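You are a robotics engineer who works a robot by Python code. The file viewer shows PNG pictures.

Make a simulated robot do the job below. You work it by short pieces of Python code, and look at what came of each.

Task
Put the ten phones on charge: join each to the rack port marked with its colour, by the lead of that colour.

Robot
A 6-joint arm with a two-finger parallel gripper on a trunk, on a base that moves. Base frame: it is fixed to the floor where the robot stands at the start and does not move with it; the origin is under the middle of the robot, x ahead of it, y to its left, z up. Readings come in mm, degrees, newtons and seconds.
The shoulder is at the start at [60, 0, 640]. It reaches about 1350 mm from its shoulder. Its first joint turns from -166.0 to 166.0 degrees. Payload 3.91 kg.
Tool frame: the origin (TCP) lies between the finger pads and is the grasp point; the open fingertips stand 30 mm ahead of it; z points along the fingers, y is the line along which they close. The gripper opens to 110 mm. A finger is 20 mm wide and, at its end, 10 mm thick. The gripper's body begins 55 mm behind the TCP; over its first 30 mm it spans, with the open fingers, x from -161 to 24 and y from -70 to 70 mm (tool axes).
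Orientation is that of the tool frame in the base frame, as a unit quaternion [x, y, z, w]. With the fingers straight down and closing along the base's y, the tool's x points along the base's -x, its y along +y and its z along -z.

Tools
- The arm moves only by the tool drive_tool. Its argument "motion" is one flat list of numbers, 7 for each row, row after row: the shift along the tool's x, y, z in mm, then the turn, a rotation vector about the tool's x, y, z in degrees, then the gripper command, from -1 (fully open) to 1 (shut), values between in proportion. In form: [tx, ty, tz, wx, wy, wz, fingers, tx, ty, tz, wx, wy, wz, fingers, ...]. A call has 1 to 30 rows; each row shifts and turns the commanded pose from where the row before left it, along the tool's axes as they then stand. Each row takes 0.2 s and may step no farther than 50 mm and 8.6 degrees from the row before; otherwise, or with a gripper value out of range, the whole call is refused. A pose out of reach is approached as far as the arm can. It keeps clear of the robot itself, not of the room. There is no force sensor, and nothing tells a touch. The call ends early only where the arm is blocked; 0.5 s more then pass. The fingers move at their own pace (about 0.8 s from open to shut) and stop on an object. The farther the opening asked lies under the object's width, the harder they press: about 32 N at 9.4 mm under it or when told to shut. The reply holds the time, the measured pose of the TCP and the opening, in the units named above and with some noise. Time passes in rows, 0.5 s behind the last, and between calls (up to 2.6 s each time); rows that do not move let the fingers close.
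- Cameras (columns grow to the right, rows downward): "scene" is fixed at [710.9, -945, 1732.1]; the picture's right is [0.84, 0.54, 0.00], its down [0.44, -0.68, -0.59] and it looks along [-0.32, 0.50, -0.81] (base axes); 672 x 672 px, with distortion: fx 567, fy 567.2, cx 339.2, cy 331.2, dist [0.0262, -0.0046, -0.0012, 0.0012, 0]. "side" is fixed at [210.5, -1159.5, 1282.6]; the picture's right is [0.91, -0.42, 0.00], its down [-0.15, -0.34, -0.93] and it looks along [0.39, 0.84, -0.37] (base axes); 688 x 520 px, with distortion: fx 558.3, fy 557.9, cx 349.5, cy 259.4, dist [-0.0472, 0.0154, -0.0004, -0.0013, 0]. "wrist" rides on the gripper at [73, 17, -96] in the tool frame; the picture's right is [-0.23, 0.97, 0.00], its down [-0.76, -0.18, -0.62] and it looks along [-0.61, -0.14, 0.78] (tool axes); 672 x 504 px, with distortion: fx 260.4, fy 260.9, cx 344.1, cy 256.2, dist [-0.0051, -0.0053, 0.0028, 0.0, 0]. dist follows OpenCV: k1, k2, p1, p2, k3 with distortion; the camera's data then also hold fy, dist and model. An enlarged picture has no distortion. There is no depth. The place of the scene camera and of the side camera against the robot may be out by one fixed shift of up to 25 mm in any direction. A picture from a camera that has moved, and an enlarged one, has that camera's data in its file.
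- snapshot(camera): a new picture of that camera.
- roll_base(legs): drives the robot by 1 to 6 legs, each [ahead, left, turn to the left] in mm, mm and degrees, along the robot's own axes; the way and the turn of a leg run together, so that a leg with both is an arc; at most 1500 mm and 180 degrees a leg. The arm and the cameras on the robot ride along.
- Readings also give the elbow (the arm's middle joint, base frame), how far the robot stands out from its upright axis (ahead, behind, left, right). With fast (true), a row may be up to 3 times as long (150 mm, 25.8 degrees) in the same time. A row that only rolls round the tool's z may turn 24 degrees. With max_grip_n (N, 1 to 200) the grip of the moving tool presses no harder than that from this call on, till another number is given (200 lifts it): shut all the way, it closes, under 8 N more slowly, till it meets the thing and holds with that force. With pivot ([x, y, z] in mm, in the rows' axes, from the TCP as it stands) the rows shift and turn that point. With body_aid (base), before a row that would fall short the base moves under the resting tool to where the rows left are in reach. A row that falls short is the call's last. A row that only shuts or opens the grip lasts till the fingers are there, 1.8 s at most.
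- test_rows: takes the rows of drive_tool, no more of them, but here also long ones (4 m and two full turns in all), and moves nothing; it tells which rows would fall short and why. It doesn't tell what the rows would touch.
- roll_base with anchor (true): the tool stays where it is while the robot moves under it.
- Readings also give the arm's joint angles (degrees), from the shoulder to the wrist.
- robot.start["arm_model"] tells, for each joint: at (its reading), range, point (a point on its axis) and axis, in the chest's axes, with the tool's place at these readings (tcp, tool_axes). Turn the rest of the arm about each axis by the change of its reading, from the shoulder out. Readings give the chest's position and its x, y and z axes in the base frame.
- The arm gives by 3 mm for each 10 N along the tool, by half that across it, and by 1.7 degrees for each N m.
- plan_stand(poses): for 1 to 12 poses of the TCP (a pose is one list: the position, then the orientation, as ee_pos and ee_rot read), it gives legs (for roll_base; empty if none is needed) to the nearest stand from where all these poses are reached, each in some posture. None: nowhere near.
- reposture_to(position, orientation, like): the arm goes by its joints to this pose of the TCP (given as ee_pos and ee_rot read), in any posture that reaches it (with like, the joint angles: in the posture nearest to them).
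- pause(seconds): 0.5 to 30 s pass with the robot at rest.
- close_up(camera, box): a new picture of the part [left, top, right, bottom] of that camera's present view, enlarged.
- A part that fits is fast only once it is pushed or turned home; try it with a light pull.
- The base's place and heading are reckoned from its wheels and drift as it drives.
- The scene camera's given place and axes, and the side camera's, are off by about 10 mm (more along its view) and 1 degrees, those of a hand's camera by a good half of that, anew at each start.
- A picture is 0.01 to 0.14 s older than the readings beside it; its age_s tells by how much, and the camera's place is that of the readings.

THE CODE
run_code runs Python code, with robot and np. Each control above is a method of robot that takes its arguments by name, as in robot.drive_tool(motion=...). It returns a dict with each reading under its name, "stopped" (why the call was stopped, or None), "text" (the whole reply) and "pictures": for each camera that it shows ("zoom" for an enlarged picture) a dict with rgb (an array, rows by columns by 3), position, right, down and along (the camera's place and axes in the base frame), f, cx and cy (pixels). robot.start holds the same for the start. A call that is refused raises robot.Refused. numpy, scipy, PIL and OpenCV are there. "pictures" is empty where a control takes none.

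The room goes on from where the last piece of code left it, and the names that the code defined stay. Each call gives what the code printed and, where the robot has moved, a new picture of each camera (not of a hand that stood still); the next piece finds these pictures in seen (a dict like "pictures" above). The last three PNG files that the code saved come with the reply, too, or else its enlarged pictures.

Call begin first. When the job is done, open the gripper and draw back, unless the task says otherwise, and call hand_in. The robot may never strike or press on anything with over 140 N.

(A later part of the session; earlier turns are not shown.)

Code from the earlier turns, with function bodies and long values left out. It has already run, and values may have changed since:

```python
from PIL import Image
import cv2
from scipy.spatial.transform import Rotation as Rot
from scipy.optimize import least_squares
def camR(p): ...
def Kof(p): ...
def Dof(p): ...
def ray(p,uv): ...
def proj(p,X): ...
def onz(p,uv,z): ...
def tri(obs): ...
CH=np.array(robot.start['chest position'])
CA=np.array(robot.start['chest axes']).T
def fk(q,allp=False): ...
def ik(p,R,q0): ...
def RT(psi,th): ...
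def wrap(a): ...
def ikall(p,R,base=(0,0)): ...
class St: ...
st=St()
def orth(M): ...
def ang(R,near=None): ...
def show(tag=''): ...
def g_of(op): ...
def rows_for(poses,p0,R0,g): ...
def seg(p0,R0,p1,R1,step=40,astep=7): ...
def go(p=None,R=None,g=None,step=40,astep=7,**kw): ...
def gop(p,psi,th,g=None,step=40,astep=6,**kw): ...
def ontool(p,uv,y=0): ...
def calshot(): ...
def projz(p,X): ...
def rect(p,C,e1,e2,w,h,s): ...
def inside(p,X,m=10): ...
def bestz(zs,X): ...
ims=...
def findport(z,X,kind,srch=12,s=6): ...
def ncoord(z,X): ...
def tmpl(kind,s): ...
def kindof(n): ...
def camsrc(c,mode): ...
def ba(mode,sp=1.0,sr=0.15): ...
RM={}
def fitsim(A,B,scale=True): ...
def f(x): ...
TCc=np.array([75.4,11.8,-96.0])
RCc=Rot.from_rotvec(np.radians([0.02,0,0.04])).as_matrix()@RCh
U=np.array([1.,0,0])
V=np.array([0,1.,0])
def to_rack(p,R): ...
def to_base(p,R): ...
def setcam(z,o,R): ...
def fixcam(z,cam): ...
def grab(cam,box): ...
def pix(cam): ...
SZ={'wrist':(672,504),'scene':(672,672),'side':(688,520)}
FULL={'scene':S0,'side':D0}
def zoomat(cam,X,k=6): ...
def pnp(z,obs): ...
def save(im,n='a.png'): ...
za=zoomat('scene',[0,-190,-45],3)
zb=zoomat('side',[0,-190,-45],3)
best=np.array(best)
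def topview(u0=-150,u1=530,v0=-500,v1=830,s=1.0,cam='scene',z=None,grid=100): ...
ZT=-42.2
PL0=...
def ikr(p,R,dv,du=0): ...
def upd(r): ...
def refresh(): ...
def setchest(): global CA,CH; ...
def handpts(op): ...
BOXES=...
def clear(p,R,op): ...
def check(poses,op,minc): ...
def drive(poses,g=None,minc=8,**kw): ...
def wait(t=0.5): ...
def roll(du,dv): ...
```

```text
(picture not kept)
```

```python
st.used=set()
def locate(srch=6,boxes=([0,0,336,252],[168,0,504,252],[336,0,672,252],[110,110,400,328],[260,110,550,328]),verbose=True):
    zs_=[grab('wrist',b) for b in boxes];obs=[];nn=[]
    for n in RM:
        if n in st.used: continue
        z=bestz(zs_,RM[n])
        if z is None: continue
        X,sc=findport(z,RM[n],kindof(n),srch)
        if sc>(0.93 if n[0]=='A' else 0.78): obs.append((RM[n],ncoord(z,X)));nn.append(n)
    z=zs_[0]
    for it in range(4):
        o,R,res=pnp(z,obs);e=np.linalg.norm(res,axis=1)
        if e.max()<1.0 or len(obs)<6: break
        k=e.argmax();obs.pop(k);nn.pop(k)
    Rt=R.T@RCc;pt=o-Rt@TCc
    if verbose: print('locate',len(obs),'maxres %.2f'%e.max(),'dp',pt-z['tp'],'dr',np.degrees(Rot.from_matrix(Rt@z['tR'].T).as_rotvec()))
    return pt,Rt,z['tp'],z['tR'],len(obs)
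def reframe(pt,Rt,p0,R0,yaw=True):
    cb=to_base(st.cp,st.cR);pb,_=to_base(p0,R0)
    if yaw:
        a=Rot.from_matrix(Rt@R0.T).as_rotvec()[2];st.TR=st.TR@Rot.from_rotvec([0,0,-a]).as_matrix()
    st.Tt=pb-st.TR@pt;st.cp,st.cR=to_rack(*cb);refresh()
wait();L_=locate(14);reframe(*L_[:4]);locate()
gop([0,300,210],170,-35);wait();locate()
gop([30,620,150],86,0)
gop([40,680,40],82,20,g=g_of(45));wait();show()
z=grab('wrist',[200,30,500,255]);save(z['rgb'])
save(rect(z,np.array([40,710,ZT+5]),-V,-U,140,140,6),'b.png')
```

```text
locate 14 maxres 0.35 dp [1.37 5.29 0.79] dr [0.08 0.07 0.04]
locate 14 maxres 0.36 dp [-0.  0.  0.] dr [ 0.08  0.07 -0.  ]
locate 14 maxres 0.43 dp [0.44 0.64 1.53] dr [-0.07  0.04 -0.03]
 p [ 40.5  677.33  37.44] ang [81.93 19.85 -0.05] op 45.2 q [-51.6  26.5   0.   70.9   8.8  64.3 -26.7] err [ 0.5  -2.67 -2.56] stopped None
at 74 s; pictures: scene, wrist, side, a.png, b.png
```

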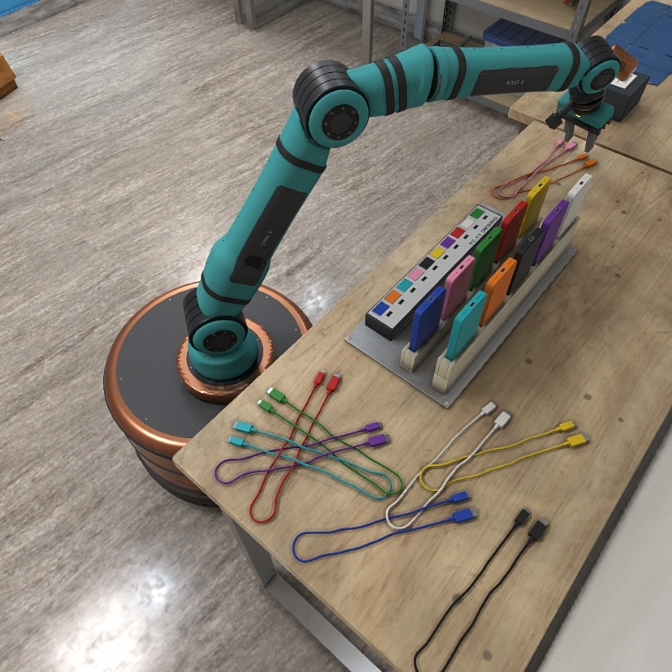

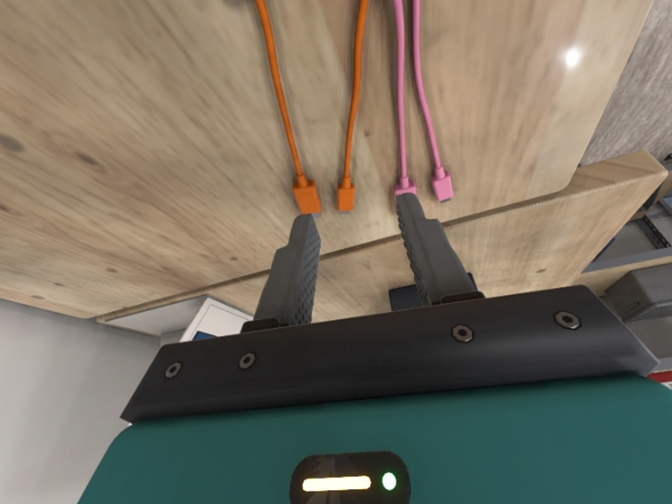

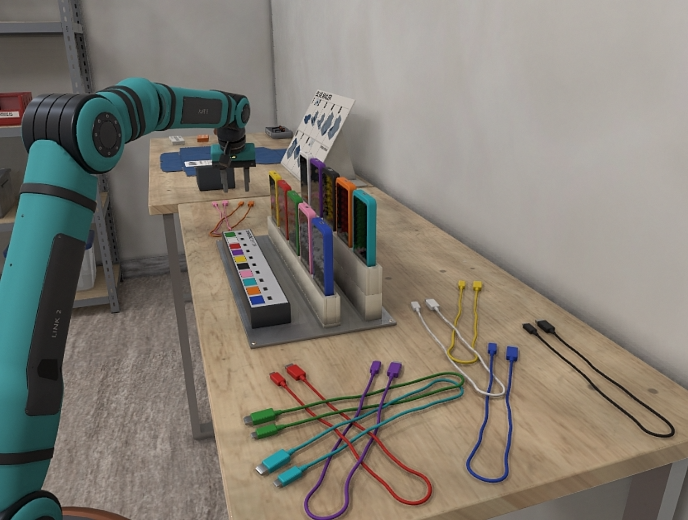

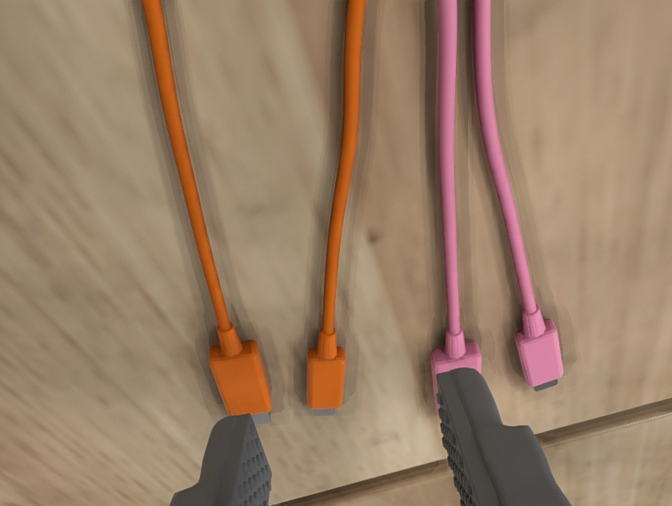

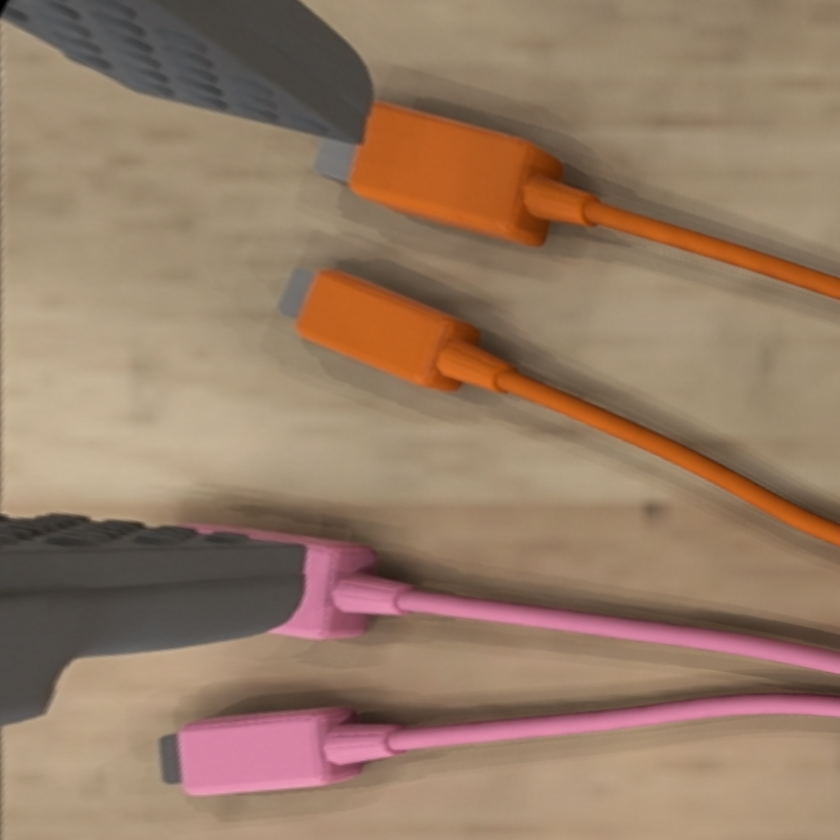

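```python
gop([50,690,75],82,-30);wait();z1=zoomat('wrist',[60,705,ZT+5],4)
gop([50,690,75],40,0)
gop([60,700,30],-10,25);wait();z2=zoomat('wrist',[60,705,ZT+5],4);show()
save(z1['rgb'],'a.png');save(z2['rgb'],'b.png')
```

```text
Traceback (most recent call last):
  File "code19", line 1, in <module>
    gop([50,690,75],82,-30);wait();z1=zoomat('wrist',[60,705,ZT+5],4)
    ~~~^^^^^^^^^^^^^^^^^^^^
  File "code6", line 11, in gop
    r=drive(poses,g,**kw);st.psi=psi;return r
  File "code17", line 46, in drive
    check(poses,op,minc)
    ~~~~~^^^^^^^^^^^^^^^
  File "code17", line 41, in check
    if not ok or np.abs(q2-q).max()>45: raise RuntimeError('ik row %d %s %s'%(k,p,q2))
                                        ^^^^^^^^^^^^^^^^^^^^^^^^^^^^^^^^^^^^^^^^^^^^^^
RuntimeError: ik row 6 [ 47.78 687.78  67.22] [-54.59  46.07   0.    33.93  -7.51 117.14 -23.66]
at 74 s; pictures: none, as the robot has not moved
```

```python
gop([60,700,75],0,0)
gop([70,700,75],-10,-30);wait();z1=zoomat('wrist',[60,705,ZT+5],4)
gop([60,700,75],-10,0)
gop([55,700,15],-10,25);wait();z2=zoomat('wrist',[70,705,ZT+5],3.5);show()
save(z1['rgb'],'a.png');save(z2['rgb'],'b.png')
```

```text
p [ 53.94 696.78  11.95] ang [-9.85 25.12 -0.15] op 45.2 q [-58.3  33.6   0.   62.7 -24.8  77.5  78.4] err [-1.06 -3.22 -3.05] stopped None
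at 83 s; pictures: scene, wrist, side, a.png, b.png
```

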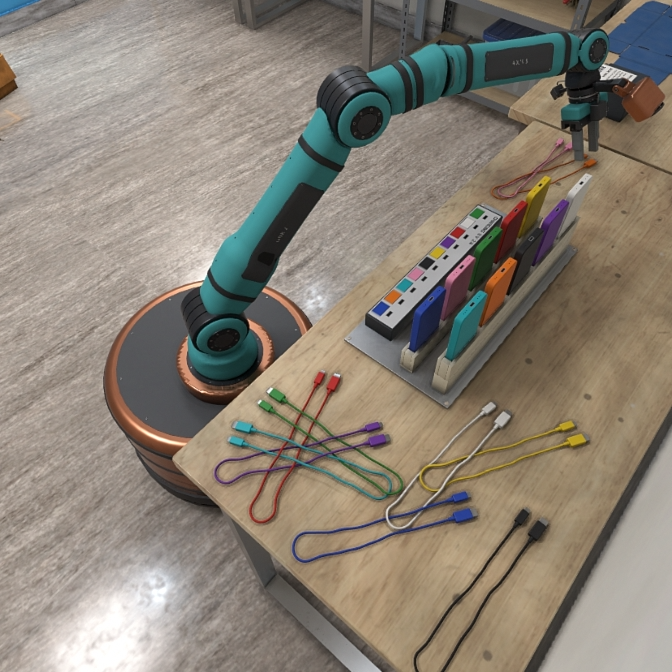

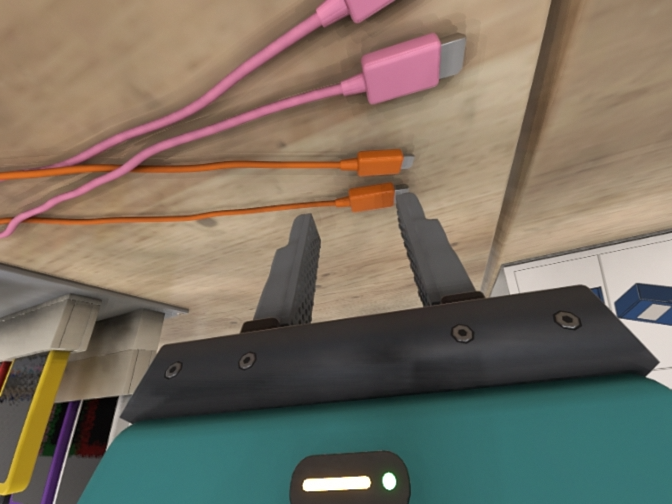

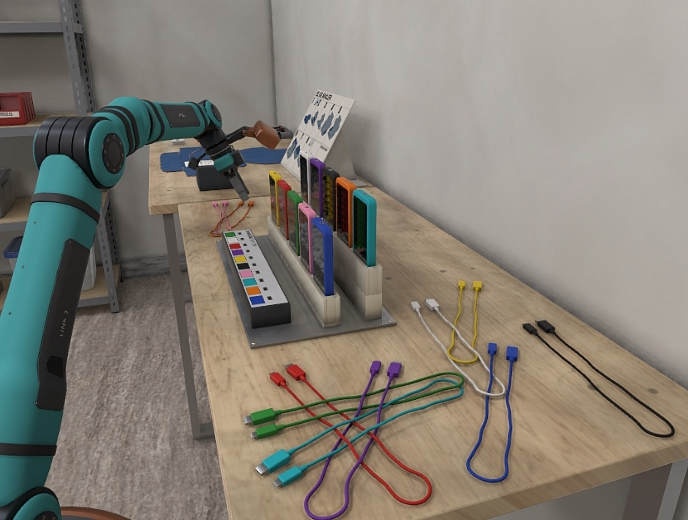

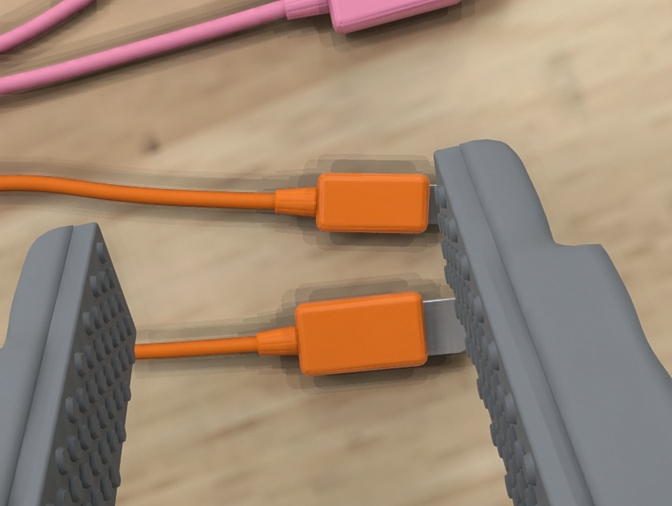

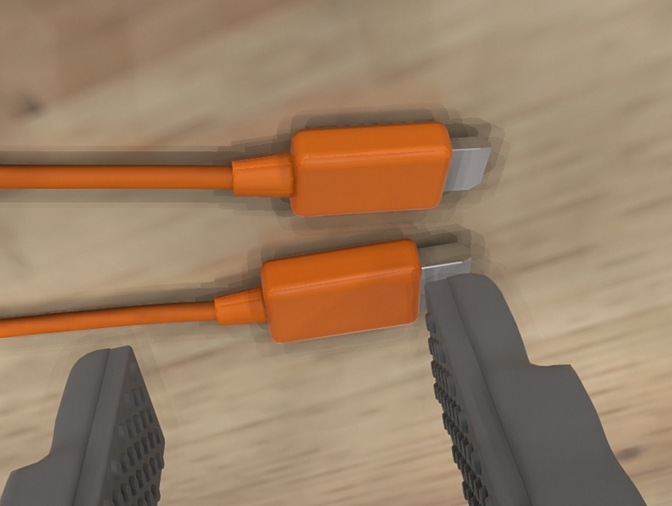

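```python
from scipy.spatial import ConvexHull
from scipy.ndimage import map_coordinates
# plug frame: x to the tip, y width, z thickness, origin at the body's centre
DIM={'A':dict(L=28.,W=17.,H=9.,r=1.5,tl=10.,tw=12.,th=4.5),'C':dict(L=24.,W=12.5,H=8.,r=1.5,tl=6.5,tw=8.3,th=2.6)}
_sp=np.array([[np.cos(a)*np.cos(b),np.sin(a)*np.cos(b),np.sin(b)] for a in np.radians([0,30,60,90]) for b in np.radians([0,30,60])]+[[0,0,1]])
_sg=np.array([[i,j,k] for i in(-1,1) for j in(-1,1) for k in(-1,1)],float)
def bodypts(d): return (_sg[:,None]*(np.array([d['L'],d['W'],d['H']])/2-d['r']+_sp[None]*d['r'])).reshape(-1,3)
def tippts(d): return np.array([[x,j*(d['tw']/2-c),k*(d['th']/2-c)] for x,c in((d['L']/2,0),(d['L']/2+d['tl']-1.5,0),(d['L']/2+d['tl'],0.7)) for j in(-1,1) for k in(-1,1)])
def boot(d): return np.array([[x,r*np.cos(a),r*np.sin(a)] for x,r in((-d['L']/2,3.2),(-d['L']/2-9,2.5)) for a in np.radians(np.arange(0,360,20))])
def fingerpts(op,sy): return np.array([[x,sy*(op/2+t),z] for x in(-10,10) for z,t in((30,-.3),(30,9),(-55,-.3),(-55,10))]+[[x,sy*(op/2+t),z] for x in (-10,10) for z,t in((12,15),(-55,16))])
def hullpoly(z,X):
    uv=projz(z,X);h=ConvexHull(uv).vertices;return uv[h],h
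def occmask(z,polys,grow=2):
    m=np.zeros(z['rgb'].shape[:2],np.uint8)
    for p in polys: cv2.fillConvexPoly(m,np.round(np.clip(p,-5000,5000)).astype(np.int32),1)
    return cv2.dilate(m,np.ones((2*grow+1,2*grow+1),np.uint8))
def edgesamples(z,pts,Pp,Rp,occ,rng,col=None,step=4):
    X=pts@Rp.T+Pp;uv,h=hullpoly(z,X);out=[];H_,W_=z['rgb'].shape[:2]
    if 'blur' not in z: z['blur']=cv2.GaussianBlur(z['rgb'].astype(np.float32),(0,0),0.8)
    ts=np.arange(-rng-3,rng+3.01,0.5);acc=0
    for a in range(len(h)):
        b=(a+1)%len(h);e=uv[b]-uv[a];l=np.linalg.norm(e)
        if l<1e-6: continue
        n=np.array([e[1],-e[0]])/l
        for s_ in np.arange(acc,l,step):
            t=s_/l;q=uv[a]+e*t
            if not(rng+4<q[0]<W_-rng-5 and rng+4<q[1]<H_-rng-5) or occ[int(q[1]),int(q[0])]: continue
            c=q[None]+ts[:,None]*n
            pr=np.stack([map_coordinates(z['blur'][...,k],[c[:,1],c[:,0]],order=1) for k in range(3)],1)
            if col is None: g=np.linalg.norm(pr[4:]-pr[:-4],axis=1)
            else: sc=col(pr);g=np.maximum(sc[:-4]-sc[4:],0)
            tt=ts[2:-2];gw=g*np.exp(-(tt/(rng*1.2))**2);k=gw.argmax()
            if k in(0,len(g)-1) or g[k]<6: continue
            den=g[k-1]-2*g[k]+g[k+1];dk=np.clip(.5*(g[k-1]-g[k+1])/den,-1,1) if den<0 else 0
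            out.append((h[a],h[b],t,q+n*(tt[k]+dk*.5),n))
        acc=(acc-l)%step
    return out
def edgeres(z,pts,Pp,Rp,S):
    if not S: return np.zeros(0)
    uv=projz(z,pts@Rp.T+Pp);a=np.array([s[0] for s in S]);b=np.array([s[1] for s in S]);t=np.array([s[2] for s in S])[:,None]
    return ((uv[a]*(1-t)+uv[b]*t-np.array([s[3] for s in S]))*np.array([s[4] for s in S])).sum(1)
def overlay(z,kind,Pp,Rp,crop=None,scale=1,d=None,im=None):
    d=d or DIM[kind];im=z['rgb'].copy() if im is None else im
    for pts,c in((bodypts(d),(255,255,0)),(tippts(d),(0,255,255)),(boot(d),(255,255,0))):
        uv,_=hullpoly(z,pts@Rp.T+Pp)
        for a,b in zip(uv,np.roll(uv,-1,0)):
            for t in np.arange(0,1,5/max(np.linalg.norm(b-a),5)):
                q=np.round(a+(b-a)*t).astype(int)
                if 0<=q[0]<im.shape[1] and 0<=q[1]<im.shape[0]: im[q[1],q[0]]=c
    if crop:
        c=projz(z,Pp);im=cv2.warpAffine(im,np.array([[scale,0,crop*scale/2-c[0]*scale],[0,scale,crop*scale/2-c[1]*scale]],float),(int(crop*scale),int(crop*scale)),flags=cv2.INTER_LINEAR)
    return im
def Rz(a): return Rot.from_euler('z',a,degrees=True).as_matrix()
def orangecol(pr): return 255*(pr[...,0]-pr[...,2])/(pr.sum(-1)+20)
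for kind,uvz,ps,uv2 in (('A',(360,333),78,(340,290)),('C',(372,203),68,(370,170))):
    d=DIM[kind];P1=onz(z1,uvz,ZT+d['H']);P1[2]=ZT+d['H']/2
    P2=onz(z2,uv2,ZT+d['H']/2)
    x=np.r_[P1,ps,d['L'],d['W'],d['H'],d['r'],P2[:2]-P1[:2]]
    def un(x,k):
        dd=dict(d,L=x[4],W=x[5],H=x[6],r=x[7]);return dd,np.array([x[0]+k*x[8],x[1]+k*x[9],ZT+x[6]/2]),Rz(x[3])
    for rng in(12,8,5,3,3):
        SS=[]
        for k,z in enumerate((z1,z2)):
            dd,Pp,Rp=un(x,k);SS.append(edgesamples(z,bodypts(dd),Pp,Rp,occmask(z,[hullpoly(z,boot(dd)@Rp.T+Pp)[0]]),rng,orangecol))
        def f(x):
            out=[]
            for k,z in enumerate((z1,z2)):
                dd,Pp,Rp=un(x,k);out.append(edgeres(z,bodypts(dd),Pp,Rp,SS[k]))
            return np.concatenate(out)
        s=least_squares(f,x,loss='soft_l1',f_scale=.5);x=s.x
    print(kind,x,np.median(np.abs(s.fun)))
    if kind=='A': ims=[None,None]
    for k,z in enumerate((z1,z2)):
        dd,Pp,Rp=un(x,k);ims[k]=overlay(z,kind,Pp,Rp,d=dd,im=ims[k])
save(cv2.resize(np.hstack([ims[0][130:400,220:520],ims[1][100:370,200:520]]),None,fx=2.2,fy=2.2))
```

```text
A [   78.61   704.14 40356.4     75.42    27.84    15.59     8.88     1.94     2.28    -1.35] 0.13394471369214334
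C [   52.82   716.14 -2153.9     67.83    23.79    12.25     7.88     1.93     2.14    -1.24] 0.12704435651041782
at 83 s; pictures: a.png
```

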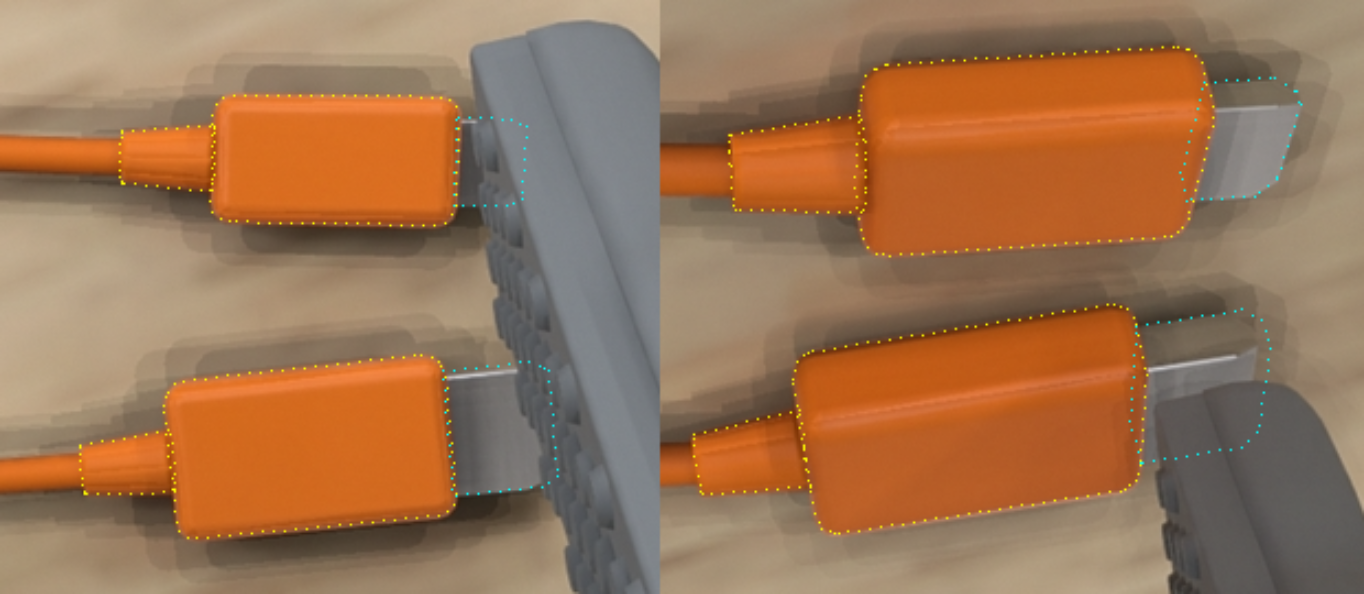

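```python
DIM={'A':dict(L=27.9,W=15.65,H=8.9,r=1.95,tl=9.,tw=12.,th=4.5),'C':dict(L=23.9,W=12.3,H=7.9,r=1.95,tl=6.5,tw=8.3,th=2.6)}
HUE={'red':(2,14,.5),'orange':(24,12,.68),'yellow':(49,9,.6),'green':(122,30,.35),'teal':(184,22,.4),'blue':(228,20,.45),'purple':(276,20,.4),'pink':(332,22,.22)}
def sig(x): return 1/(1+np.exp(-np.clip(x,-30,30)))
def colscore(col):
    def f(pr):
        a=np.asarray(pr,np.float32);hsv=cv2.cvtColor((a/255).reshape(-1,1,3),cv2.COLOR_RGB2HSV).reshape(a.shape);h,s,v=hsv[...,0],hsv[...,1],hsv[...,2]
        if col=='black': return 255*sig((0.26-v)/.04)*sig((0.33-s)/.06)
        if col=='white': return 255*sig((0.15-s)/.03)*sig((v-.42)/.06)
        h0,dh,s0=HUE[col];return 255*sig((dh-np.abs(wrap(h-h0)))/(dh*.2))*sig((s-s0)/.06)*sig((v-.12)/.03)
    return f
def fingerpolys(z,op):
    if 'tp' not in z: return []
    out=[]
    for sy in(-1,1):
        for pts in ([[x,sy*(op/2+t),zz] for x in(-9.7,9.7) for zz,t in((30,0),(30,9),(-40,0),(-40,10))],[[x,sy*(op/2+t),zz] for x in(-9.7,9.7) for zz,t in((10,0),(10,15),(-40,0),(-40,16))]):
            out.append(hullpoly(z,np.array(pts)@z['tR'].T+z['tp'])[0])
    return out
def coarse(z,kind,col,P0,R0,rad=8,drot=12,occ=None):
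    d=DIM[kind];S=colscore(col)(z['rgb'])/255-0.4
    if occ is not None: S[occ>0]=0
    k=max(1,int(z['f']/np.linalg.norm(P0-z['position'])/3));S=cv2.resize(S,None,fx=1/k,fy=1/k,interpolation=cv2.INTER_AREA).astype(np.float32)
    ppm=z['f']/((P0-z['position'])@z['along'])/k;best=(-1e9,)
    for a in np.arange(-drot,drot+.1,3):
        R=Rz(a)@R0;c=projz(z,P0)/k;hw=int(40*ppm);m=np.zeros((2*hw+1,2*hw+1),np.uint8);cab=m.copy()
        for pts in(bodypts(d),boot(d)): cv2.fillConvexPoly(m,np.round(hullpoly(z,pts@R.T+P0)[0]/k-c+hw).astype(np.int32),1)
        ring=cv2.dilate(m,np.ones((int(3*ppm)|1,)*2,np.uint8))-m;T=m.astype(np.float32)-ring
        r_=int(rad*ppm);pad=cv2.copyMakeBorder(S,hw+r_,hw+r_,hw+r_,hw+r_,cv2.BORDER_CONSTANT,value=0);ci=np.round(c).astype(int)
        sub=pad[ci[1]:ci[1]+2*(hw+r_)+1,ci[0]:ci[0]+2*(hw+r_)+1];Mx=cv2.matchTemplate(sub,T,cv2.TM_CCORR);_,mx,_,(i,j)=cv2.minMaxLoc(Mx);mx/=m.sum()
        if mx>best[0]: best=(mx,a,(ci+[i-r_,j-r_])*k+(k-1)/2)
    return onz(z,best[2],P0[2]),Rz(best[1])@R0,best[0]
def fitplug(zs_,kind,col,P0,R0,sp,sr,op=None,rngs=(10,7,4,3,3),usecol=3,useboot=True):
    # sp, sr: prior sigmas along the plug's own axes
    d=DIM[kind];x=np.zeros(6);B,T=bodypts(d),boot(d);cs=colscore(col)
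    un=lambda x:(P0+R0@x[:3],R0@Rot.from_rotvec(np.radians(x[3:])).as_matrix())
    for it,rng in enumerate(rngs):
        Pp,Rp=un(x);SS=[]
        for z in zs_:
            fp=fingerpolys(z,op) if op is not None else [];fp=fp+z.get('extra',[])
            hb=hullpoly(z,B@Rp.T+Pp)[0];ht=hullpoly(z,T@Rp.T+Pp)[0];c=cs if it<usecol else None
            SS.append((z,B,edgesamples(z,B,Pp,Rp,occmask(z,fp+[ht],3),rng,c)))
            if useboot:
                e=np.array([[xx,2.6*np.cos(a),2.6*np.sin(a)] for xx in(-d['L']/2-8.5,-d['L']/2-20) for a in np.radians(np.arange(0,360,30))])
                SS.append((z,T,edgesamples(z,T,Pp,Rp,occmask(z,fp+[hb,hullpoly(z,e@Rp.T+Pp)[0]],2),rng,c)))
        def f(x):
            Pp,Rp=un(x);return np.concatenate([edgeres(z,pts,Pp,Rp,S) for z,pts,S in SS]+[x[:3]/sp,x[3:]/sr])
        s=least_squares(f,x,loss='cauchy' if it>1 else 'soft_l1',f_scale=1.0);x=s.x
    return (*un(x),dict(n=len(s.fun)-6,med=round(float(np.median(np.abs(s.fun[:-6]))),2),x=x))
def heading(R): return np.degrees(np.arctan2(R[1,0],R[0,0]))
TH=45
def grasppose(kind,Pp,psi,th=None,gap=0.8,back=3):
    th=TH if th is None else th
    R=RT(psi,th);c=Pp+Rz(psi)@np.array([-back,0,-DIM[kind]['H']/2+gap]);return c-R@np.array([9.7,0,30]),R
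def lookplug(kind,col,Pp,psi,rad=8,drot=12):
    z=zoomat('wrist',Pp,4.5)
    if rad:
        Pp,Rp,sc=coarse(z,kind,col,Pp,Rz(psi),rad,drot,occmask(z,fingerpolys(z,st.op)))
    else: Rp,sc=Rz(psi),0
    Pp,Rp,info=fitplug([z],kind,col,Pp,Rp,np.array([5,5,1.5]),np.array([.7,.7,8]),st.op)
    print('look',kind,col,Pp,'psi %.1f'%heading(Rp),'score %.2f'%sc,info)
    return Pp,heading(Rp),overlay(z,kind,Pp,Rp,crop=330)
gop([30,690,60],40,15)
Pp=np.array([13,733,ZT+4.5]);psi=84
p,R=grasppose('A',Pp,psi);gop(p+[0,0,35],psi,TH,g=g_of(24));wait();show()
Pp,psi,im=lookplug('A','pink',Pp,psi);save(cv2.resize(im,None,fx=2,fy=2))
```

```text
p [ 11.4  714.55  18.66] ang [83.95 44.6  -0.11] op 24.3 q [-52.2  22.2   0.   84.4  31.1  35.6 -44.9] err [ 0.21 -1.19 -3.06] stopped None
look A pink [ 11.67 735.24 -35.72] psi 82.1 score 0.54 {'n': 118, 'med': 0.22, 'x': array([-2.76,  0.16,  1.98, -0.24,  2.27,  1.11])}
at 88 s; pictures: scene, wrist, side, a.png
```

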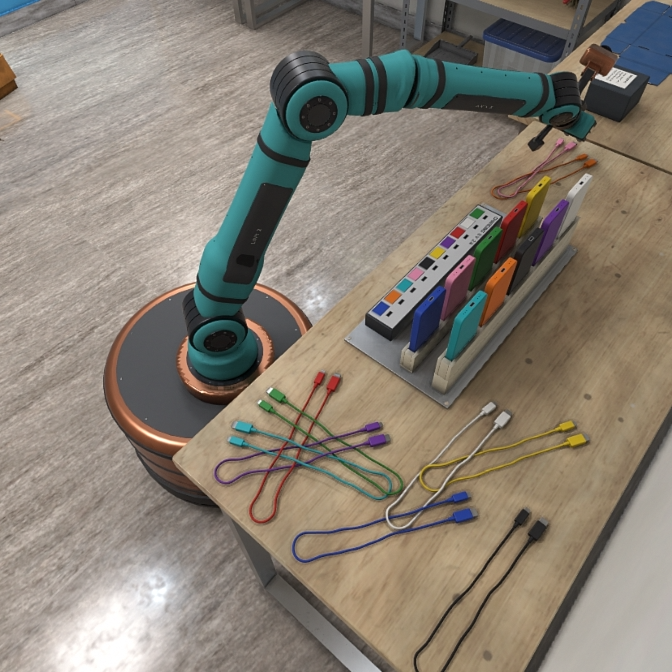

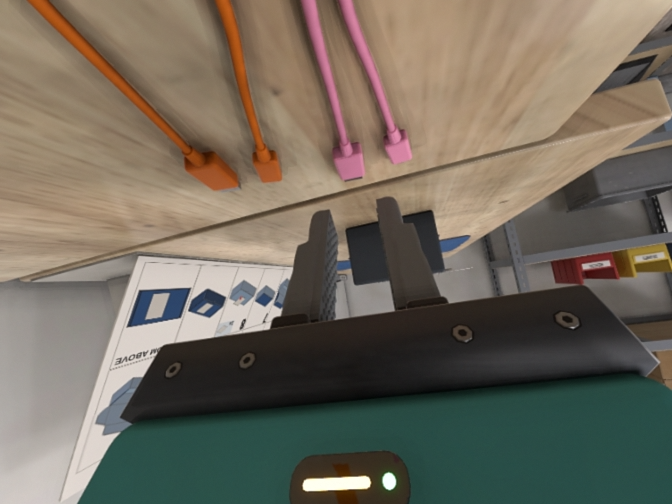

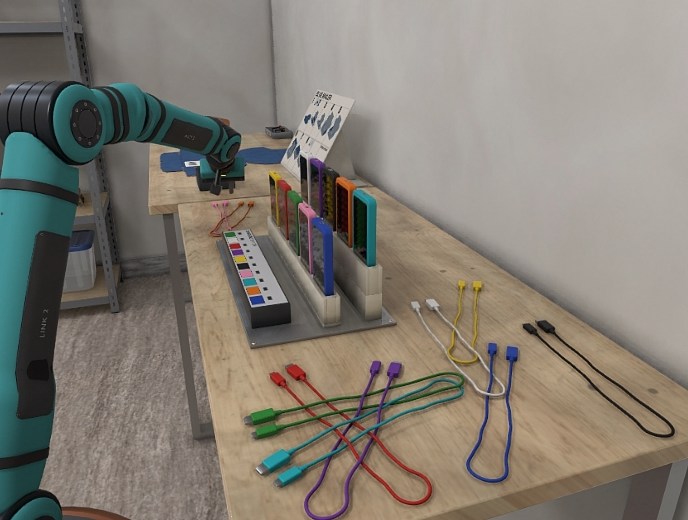

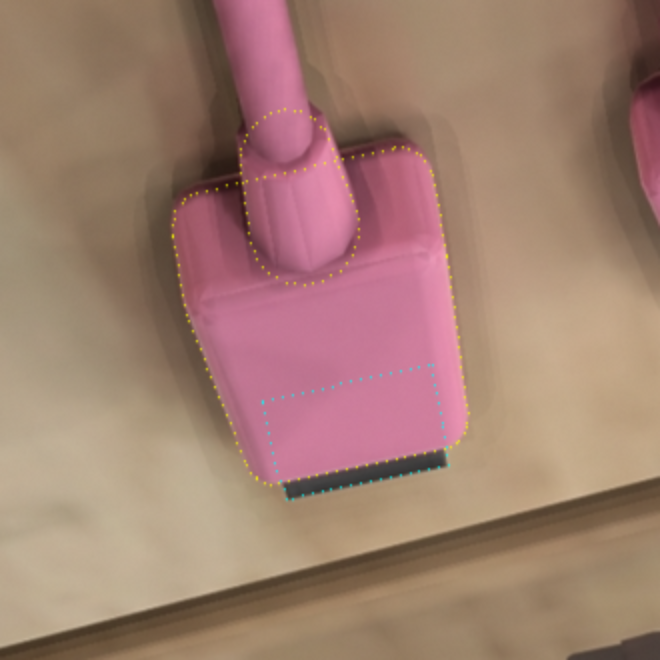

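```python
def edgesamples(z,pts,Pp,Rp,occ,rng,col=None,step=4,chroma=True):
    X=pts@Rp.T+Pp;uv,h=hullpoly(z,X);out=[];H_,W_=z['rgb'].shape[:2]
    if 'blur' not in z: z['blur']=cv2.GaussianBlur(z['rgb'].astype(np.float32),(0,0),0.8)
    ts=np.arange(-rng-3,rng+3.01,0.5);acc=0
    for a in range(len(h)):
        b=(a+1)%len(h);e=uv[b]-uv[a];l=np.linalg.norm(e)
        if l<1e-6: continue
        n=np.array([e[1],-e[0]])/l
        for s_ in np.arange(acc,l,step):
            t=s_/l;q=uv[a]+e*t
            if not(rng+4<q[0]<W_-rng-5 and rng+4<q[1]<H_-rng-5) or occ[int(q[1]),int(q[0])]: continue
            c=q[None]+ts[:,None]*n
            pr=np.stack([map_coordinates(z['blur'][...,k],[c[:,1],c[:,0]],order=1) for k in range(3)],1)
            if col is None:
                if chroma: pr=pr/(pr.sum(1,keepdims=True)+40)*400
                g=np.linalg.norm(pr[4:]-pr[:-4],axis=1)
            else: sc=col(pr);g=np.maximum(sc[:-4]-sc[4:],0)
            tt=ts[2:-2];gw=g*np.exp(-(tt/(rng*1.2))**2);k=gw.argmax()
            while 0<k<len(g)-1 and max(g[k-1],g[k+1])>g[k]: k+=1 if g[k+1]>g[k-1] else -1
            if k in(0,len(g)-1) or g[k]<6: continue
            den=g[k-1]-2*g[k]+g[k+1];dk=np.clip(.5*(g[k-1]-g[k+1])/den,-1,1) if den<0 else 0
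            out.append((h[a],h[b],t,q+n*(tt[k]+dk*.5),n))
        acc=(acc-l)%step
    return out
def fitplug(zs_,kind,col,P0,R0,sp,sr,op=None,rngs=(14,10,7,4,3,3),usecol=4,useboot=True):
    d=DIM[kind];x=np.zeros(6);B,T=bodypts(d),boot(d);cs=colscore(col);ch=col not in('black','white')
    un=lambda x:(P0+R0@x[:3],R0@Rot.from_rotvec(np.radians(x[3:])).as_matrix())
    for it,rng in enumerate(rngs):
        Pp,Rp=un(x);SS=[]
        for z in zs_:
            fp=fingerpolys(z,op) if op is not None else [];fp=fp+z.get('extra',[])
            hb=hullpoly(z,B@Rp.T+Pp)[0];ht=hullpoly(z,T@Rp.T+Pp)[0];c=cs if it<usecol else None
            e=np.array([[xx,rr*np.cos(a),rr*np.sin(a)] for xx,rr in((-d['L']/2-8.5,2.6),(-d['L']/2-25,3.5)) for a in np.radians(np.arange(0,360,30))]);he=hullpoly(z,e@Rp.T+Pp)[0]
            SS.append((z,B,edgesamples(z,B,Pp,Rp,occmask(z,fp+[ht,he],3),rng,c,chroma=ch)))
            if useboot: SS.append((z,T,edgesamples(z,T,Pp,Rp,occmask(z,fp+[hb,he],2),rng,c,chroma=ch)))
        def f(x):
            Pp,Rp=un(x);return np.concatenate([edgeres(z,pts,Pp,Rp,S) for z,pts,S in SS])
        w=1
        for _ in range(3):
            s=least_squares(lambda x:np.r_[f(x)*w,x[:3]/sp,x[3:]/sr],x);x=s.x;e=f(x);w=1/np.sqrt(1+(e/max(.7,rng/4))**2)
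    return (*un(x),dict(n=len(e),med=round(float(np.median(np.abs(e))),2),x=x))
def lookplug(kind,col,Pp,psi,rad=8,drot=12):
    z=zoomat('wrist',Pp,4.5)
    if rad:
        Pp,Rp,sc=coarse(z,kind,col,Pp,Rz(psi),rad,drot,occmask(z,fingerpolys(z,st.op)))
    else: Rp,sc=Rz(psi),0
    Pp,Rp,info=fitplug([z],kind,col,Pp,Rp,np.array([5,5,1.5]),np.array([.3,.3,8]),st.op)
    print('look',kind,col,Pp,'psi %.1f'%heading(Rp),'score %.2f'%sc,info)
    return Pp,heading(Rp),overlay(z,kind,Pp,Rp,crop=330)
Pp,psi,im=lookplug('A','pink',np.array([13,733,ZT+4.5]),84)
def moveto(p,R,fix=True,**kw):
    # correct the command by the standing error
    if fix: go(p+(st.cp-st.p),R@st.R.T@st.cR,**kw)
    else: go(p,R,**kw)
p,R=grasppose('A',Pp,psi);moveto(p+[0,0,14],R,g=g_of(22),step=15);wait();show()
Pp,psi,im2=lookplug('A','pink',Pp,psi,0);save(cv2.resize(np.hstack([im,im2]),None,fx=2,fy=2))
```

```text
look A pink [ 11.59 734.8  -35.7 ] psi 82.2 score 0.54 {'n': 120, 'med': 0.19, 'x': array([-3.21,  0.17,  2.  , -0.09,  0.73,  1.19])}
 p [  9.48 716.66   1.67] ang [82.28 45.22 -0.13] op 21.8 q [-52.7  22.3   0.   86.   31.4  32.5 -44.3] err [ 0.46 -2.14 -4.11] stopped None
look A pink [ 12.34 735.03 -36.86] psi 82.2 score 0.00 {'n': 112, 'med': 0.23, 'x': array([ 0.33, -0.71, -1.15,  0.04,  0.48,  0.03])}
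at 90 s; pictures: scene, wrist, side, a.png
```

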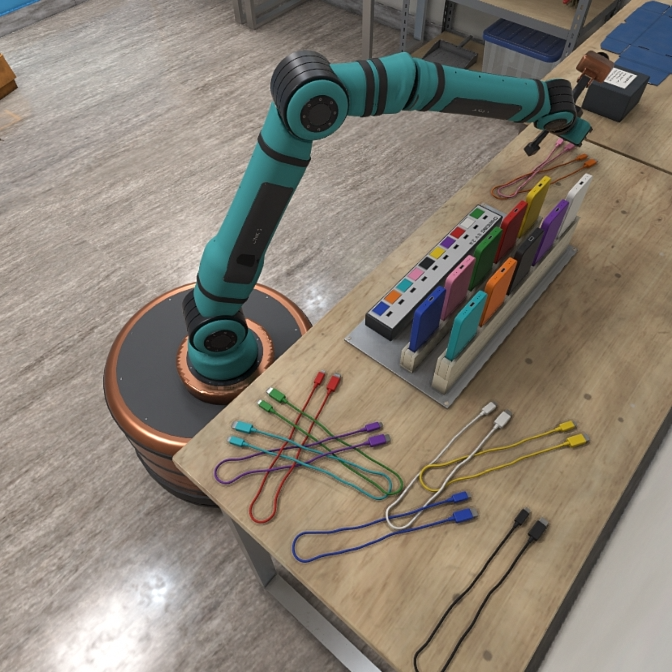

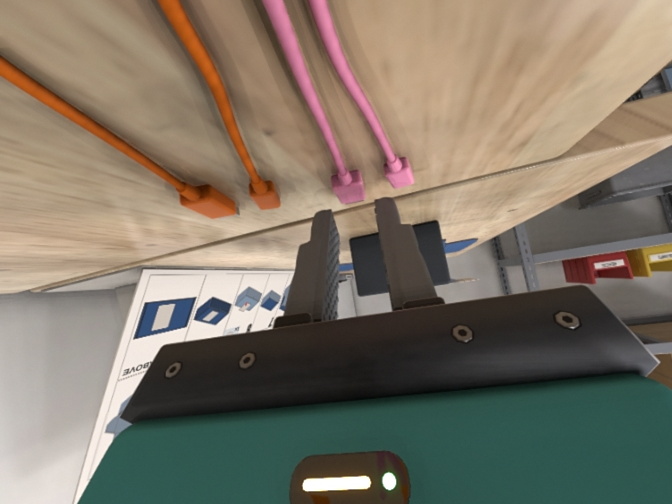

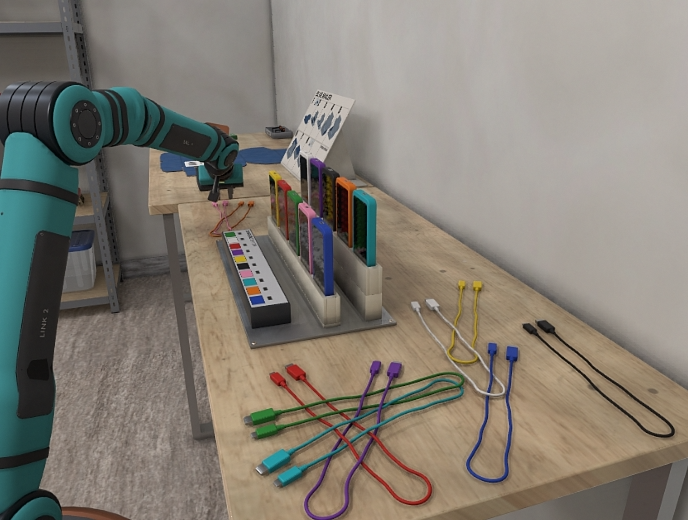

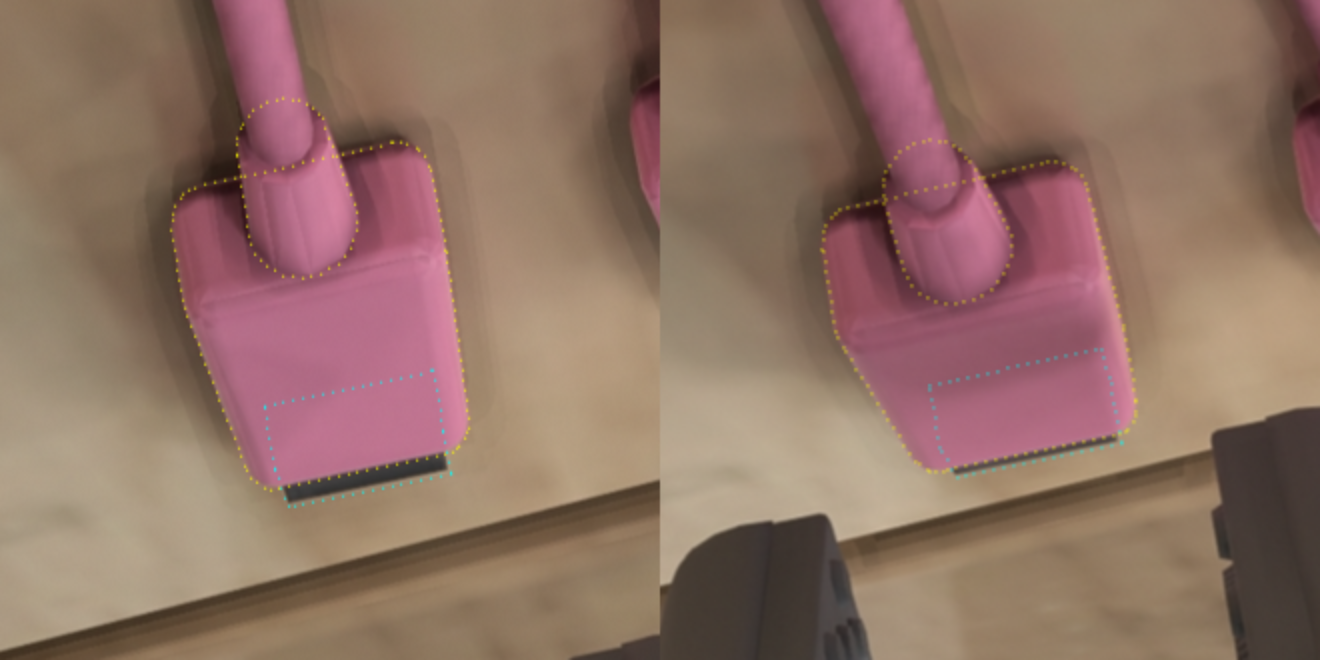

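```python
def relerr(kind,Pp,psi):
    p,R=grasppose(kind,Pp,psi);e=Rz(psi).T@(p-st.p);print('  to go (along,across,up)',e,'rot',np.degrees(Rot.from_matrix(st.R.T@R).as_rotvec()));return e
p,R=grasppose('A',Pp,psi);moveto(p+[0,0,0.5],R,step=5,minc=-3);wait();show()
Pp,psi,im=lookplug('A','pink',Pp,psi,0);relerr('A',Pp,psi);save(cv2.resize(im,None,fx=2,fy=2))
```

```text
p [  7.7  717.77  -5.78] ang [82.22 45.24  0.52] op 21.8 q [-52.6  22.8   0.   86.4  32.8  32.2 -45.2] err [-1.83 -2.2   2.05] stopped None
look A pink [ 10.38 735.97 -36.32] psi 82.1 score 0.00 {'n': 106, 'med': 0.22, 'x': array([ 0.67,  2.07,  0.53,  0.03,  0.43, -0.07])}
  to go (along,across,up) [ 1.04 -0.17 -6.12] rot [ 0.42  0.24 -0.31]
at 91 s; pictures: scene, wrist, side, a.png
```

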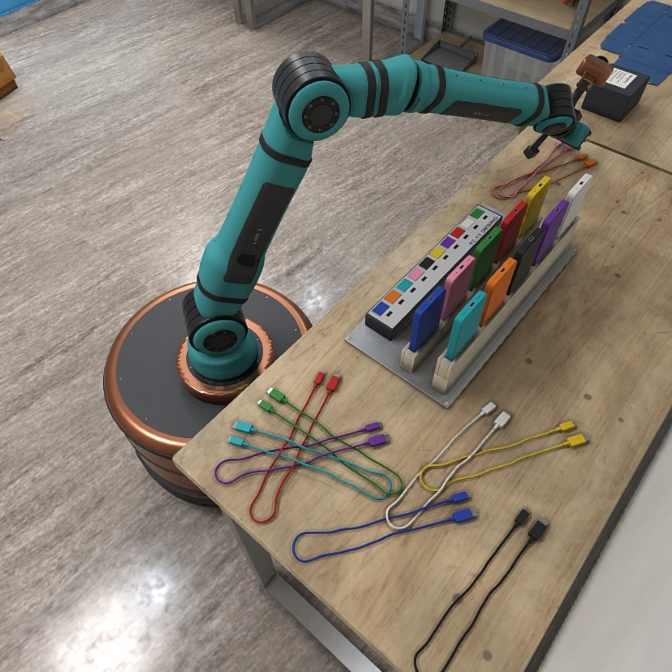

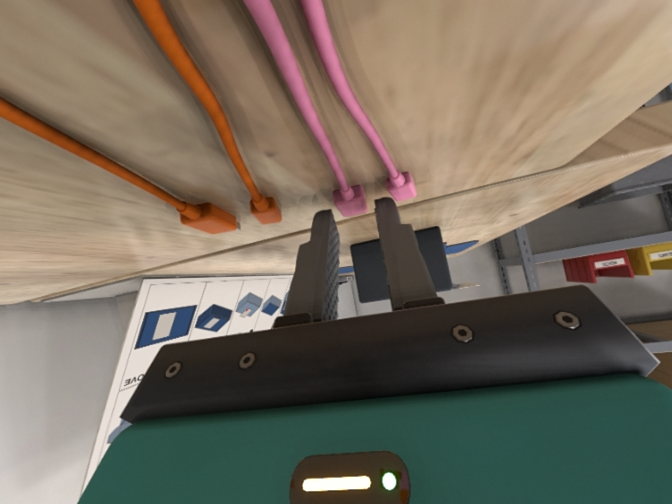

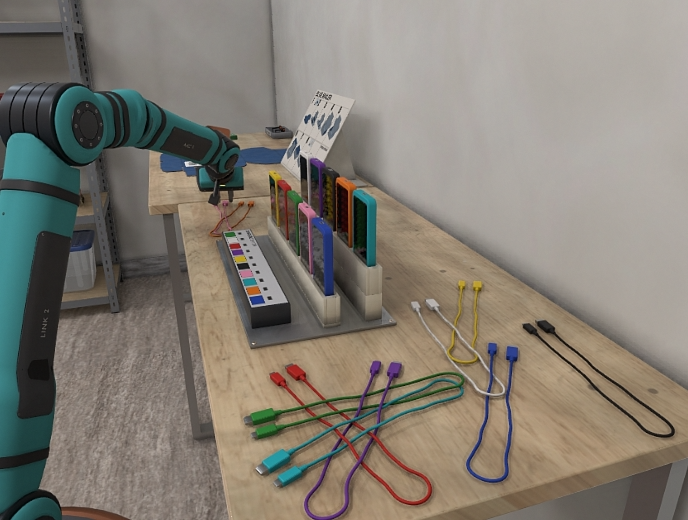

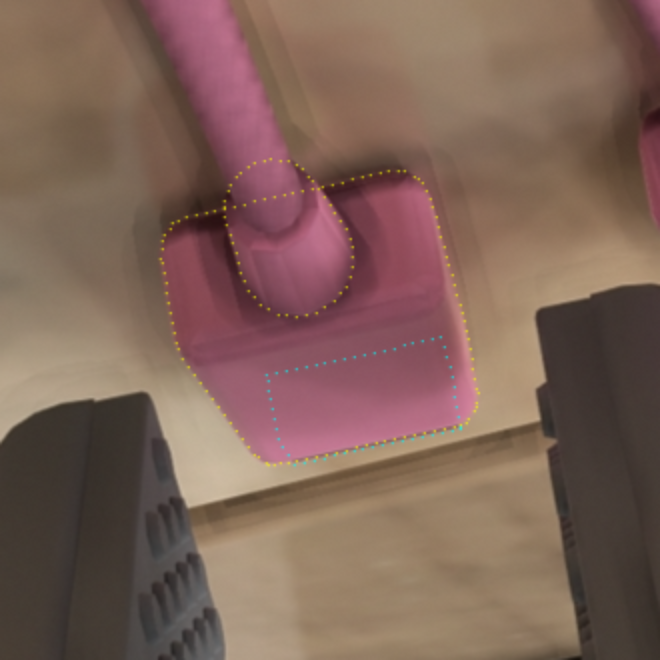

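```python
go(st.cp+[0,0,20],step=10,minc=-3);wait();show()
Pp,psi,im=lookplug('A','pink',Pp,psi,4,3);relerr('A',Pp,psi)
Pc,psc,im2=lookplug('C','pink',np.array([-17,738,ZT+5]),92)
B=(bodypts(DIM['C'])@Rz(psc).T+Pc-Pp)@Rz(psi);print('C in A frame',B.min(0),B.max(0))
save(cv2.resize(np.hstack([im,im2]),None,fx=2,fy=2))
```

```text
p [  9.44 718.75   8.58] ang [82.26 44.76  0.31] op 21.8 q [-52.7  22.5   0.   85.   30.5  33.7 -43. ] err [-0.08 -1.22 -3.6 ] stopped None
look A pink [ 11.86 735.03 -36.29] psi 82.3 score 0.59 {'n': 118, 'med': 0.22, 'x': array([0.01, 0.15, 0.04, 0.05, 0.5 , 0.14])}
  to go (along,across,up) [ -0.9   -0.21 -20.44] rot [ 0.2  -0.24 -0.24]
look C pink [-15.96 735.79 -37.09] psi 95.1 score 0.63 {'n': 101, 'med': 0.19, 'x': array([-0.42,  0.08,  0.11,  0.13,  0.59,  0.14])}
C in A frame [-15.56  19.45  -4.75] [ 9.61 35.89  3.15]
at 92 s; pictures: scene, wrist, side, a.png
```

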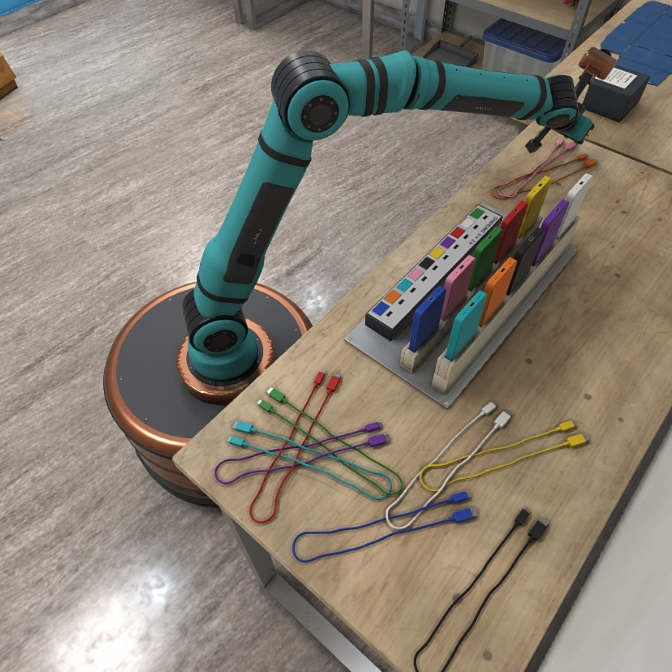

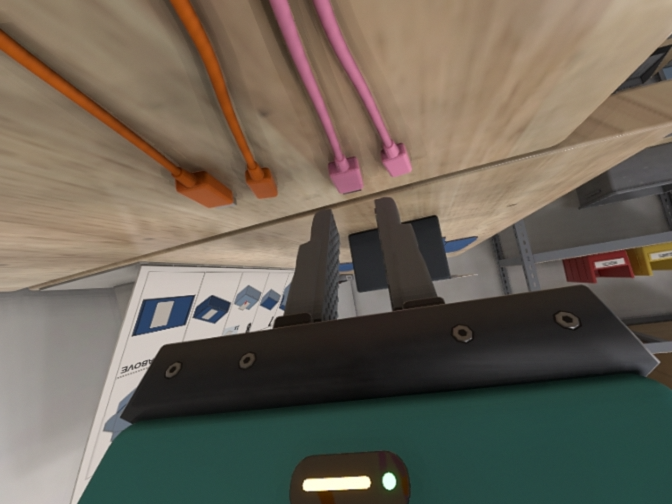

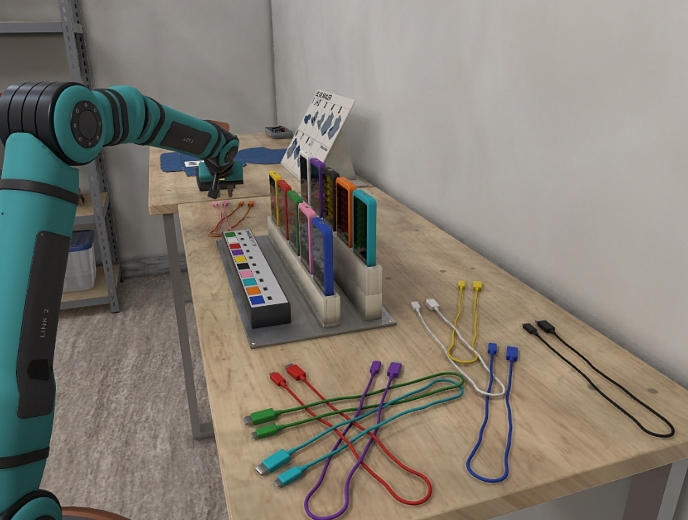

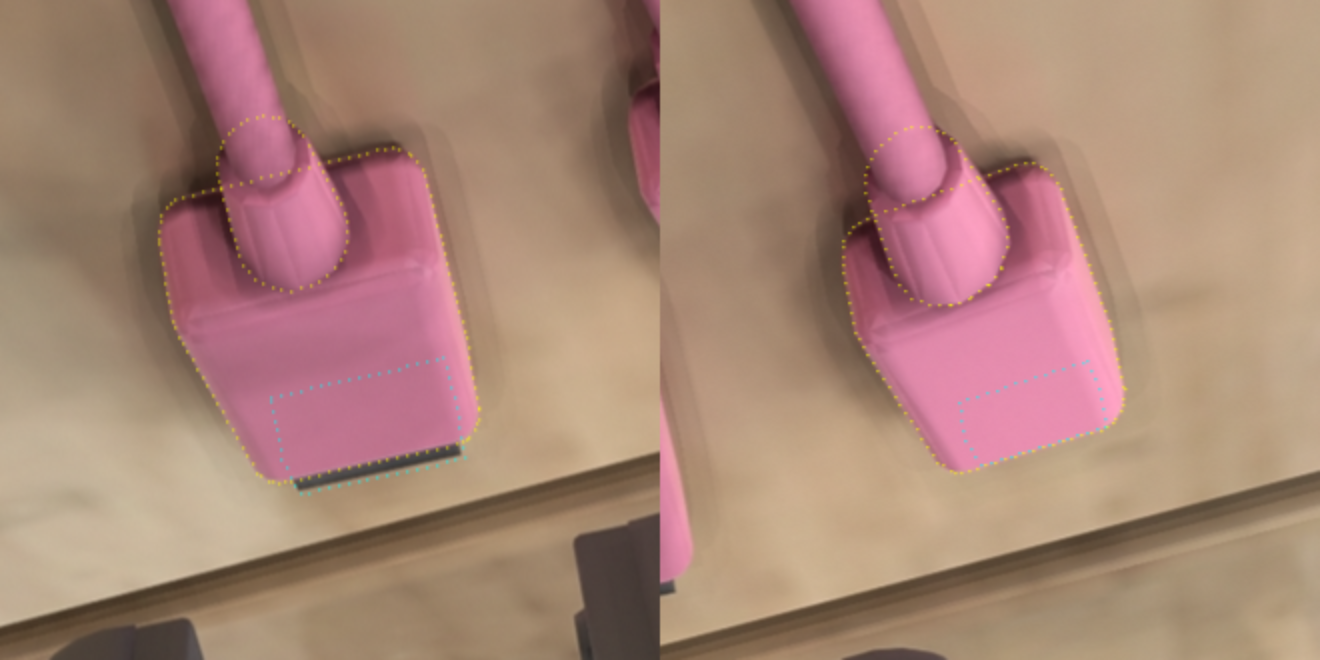

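```python
p,R=grasppose('A',Pp,psi);off=Rz(psi)@np.array([1.0,-2.0,0])
moveto(p+off+[0,0,11],R,step=8,minc=-3);wait()
Pp,psi,im=lookplug('A','pink',Pp,psi,4,3);relerr('A',Pp,psi)
p,R=grasppose('A',Pp,psi);moveto(p+off+[0,0,0.3],R,step=5,minc=-3);wait();show()
Pp,psi,im=lookplug('A','pink',Pp,psi,4,3);relerr('A',Pp,psi);save(cv2.resize(im,None,fx=2,fy=2))
```

```text
look A pink [  9.99 736.03 -35.15] psi 82.1 score 0.55 {'n': 112, 'med': 0.18, 'x': array([-2.83,  0.15,  1.13,  0.01,  0.32, -0.17])}
  to go (along,across,up) [ -0.43   1.56 -11.51] rot [-0.01  0.18  0.1 ]
 p [ 11.08 718.72 -12.38] ang [82.26 45.16 -0.04] op 21.8 q [-52.6  23.    0.   86.5  32.4  31.7 -45.4] err [-1.16 -1.57 -3.91] stopped None
look A pink [ 11.06 736.28 -37.4 ] psi 82.1 score 0.45 {'n': 106, 'med': 0.28, 'x': array([ 8.05, -0.36, -2.25,  0.01,  0.23, -0.02])}
  to go (along,across,up) [ 0.04  2.44 -0.59] rot [0.09 0.16 0.15]
at 95 s; pictures: scene, wrist, side, a.png
```

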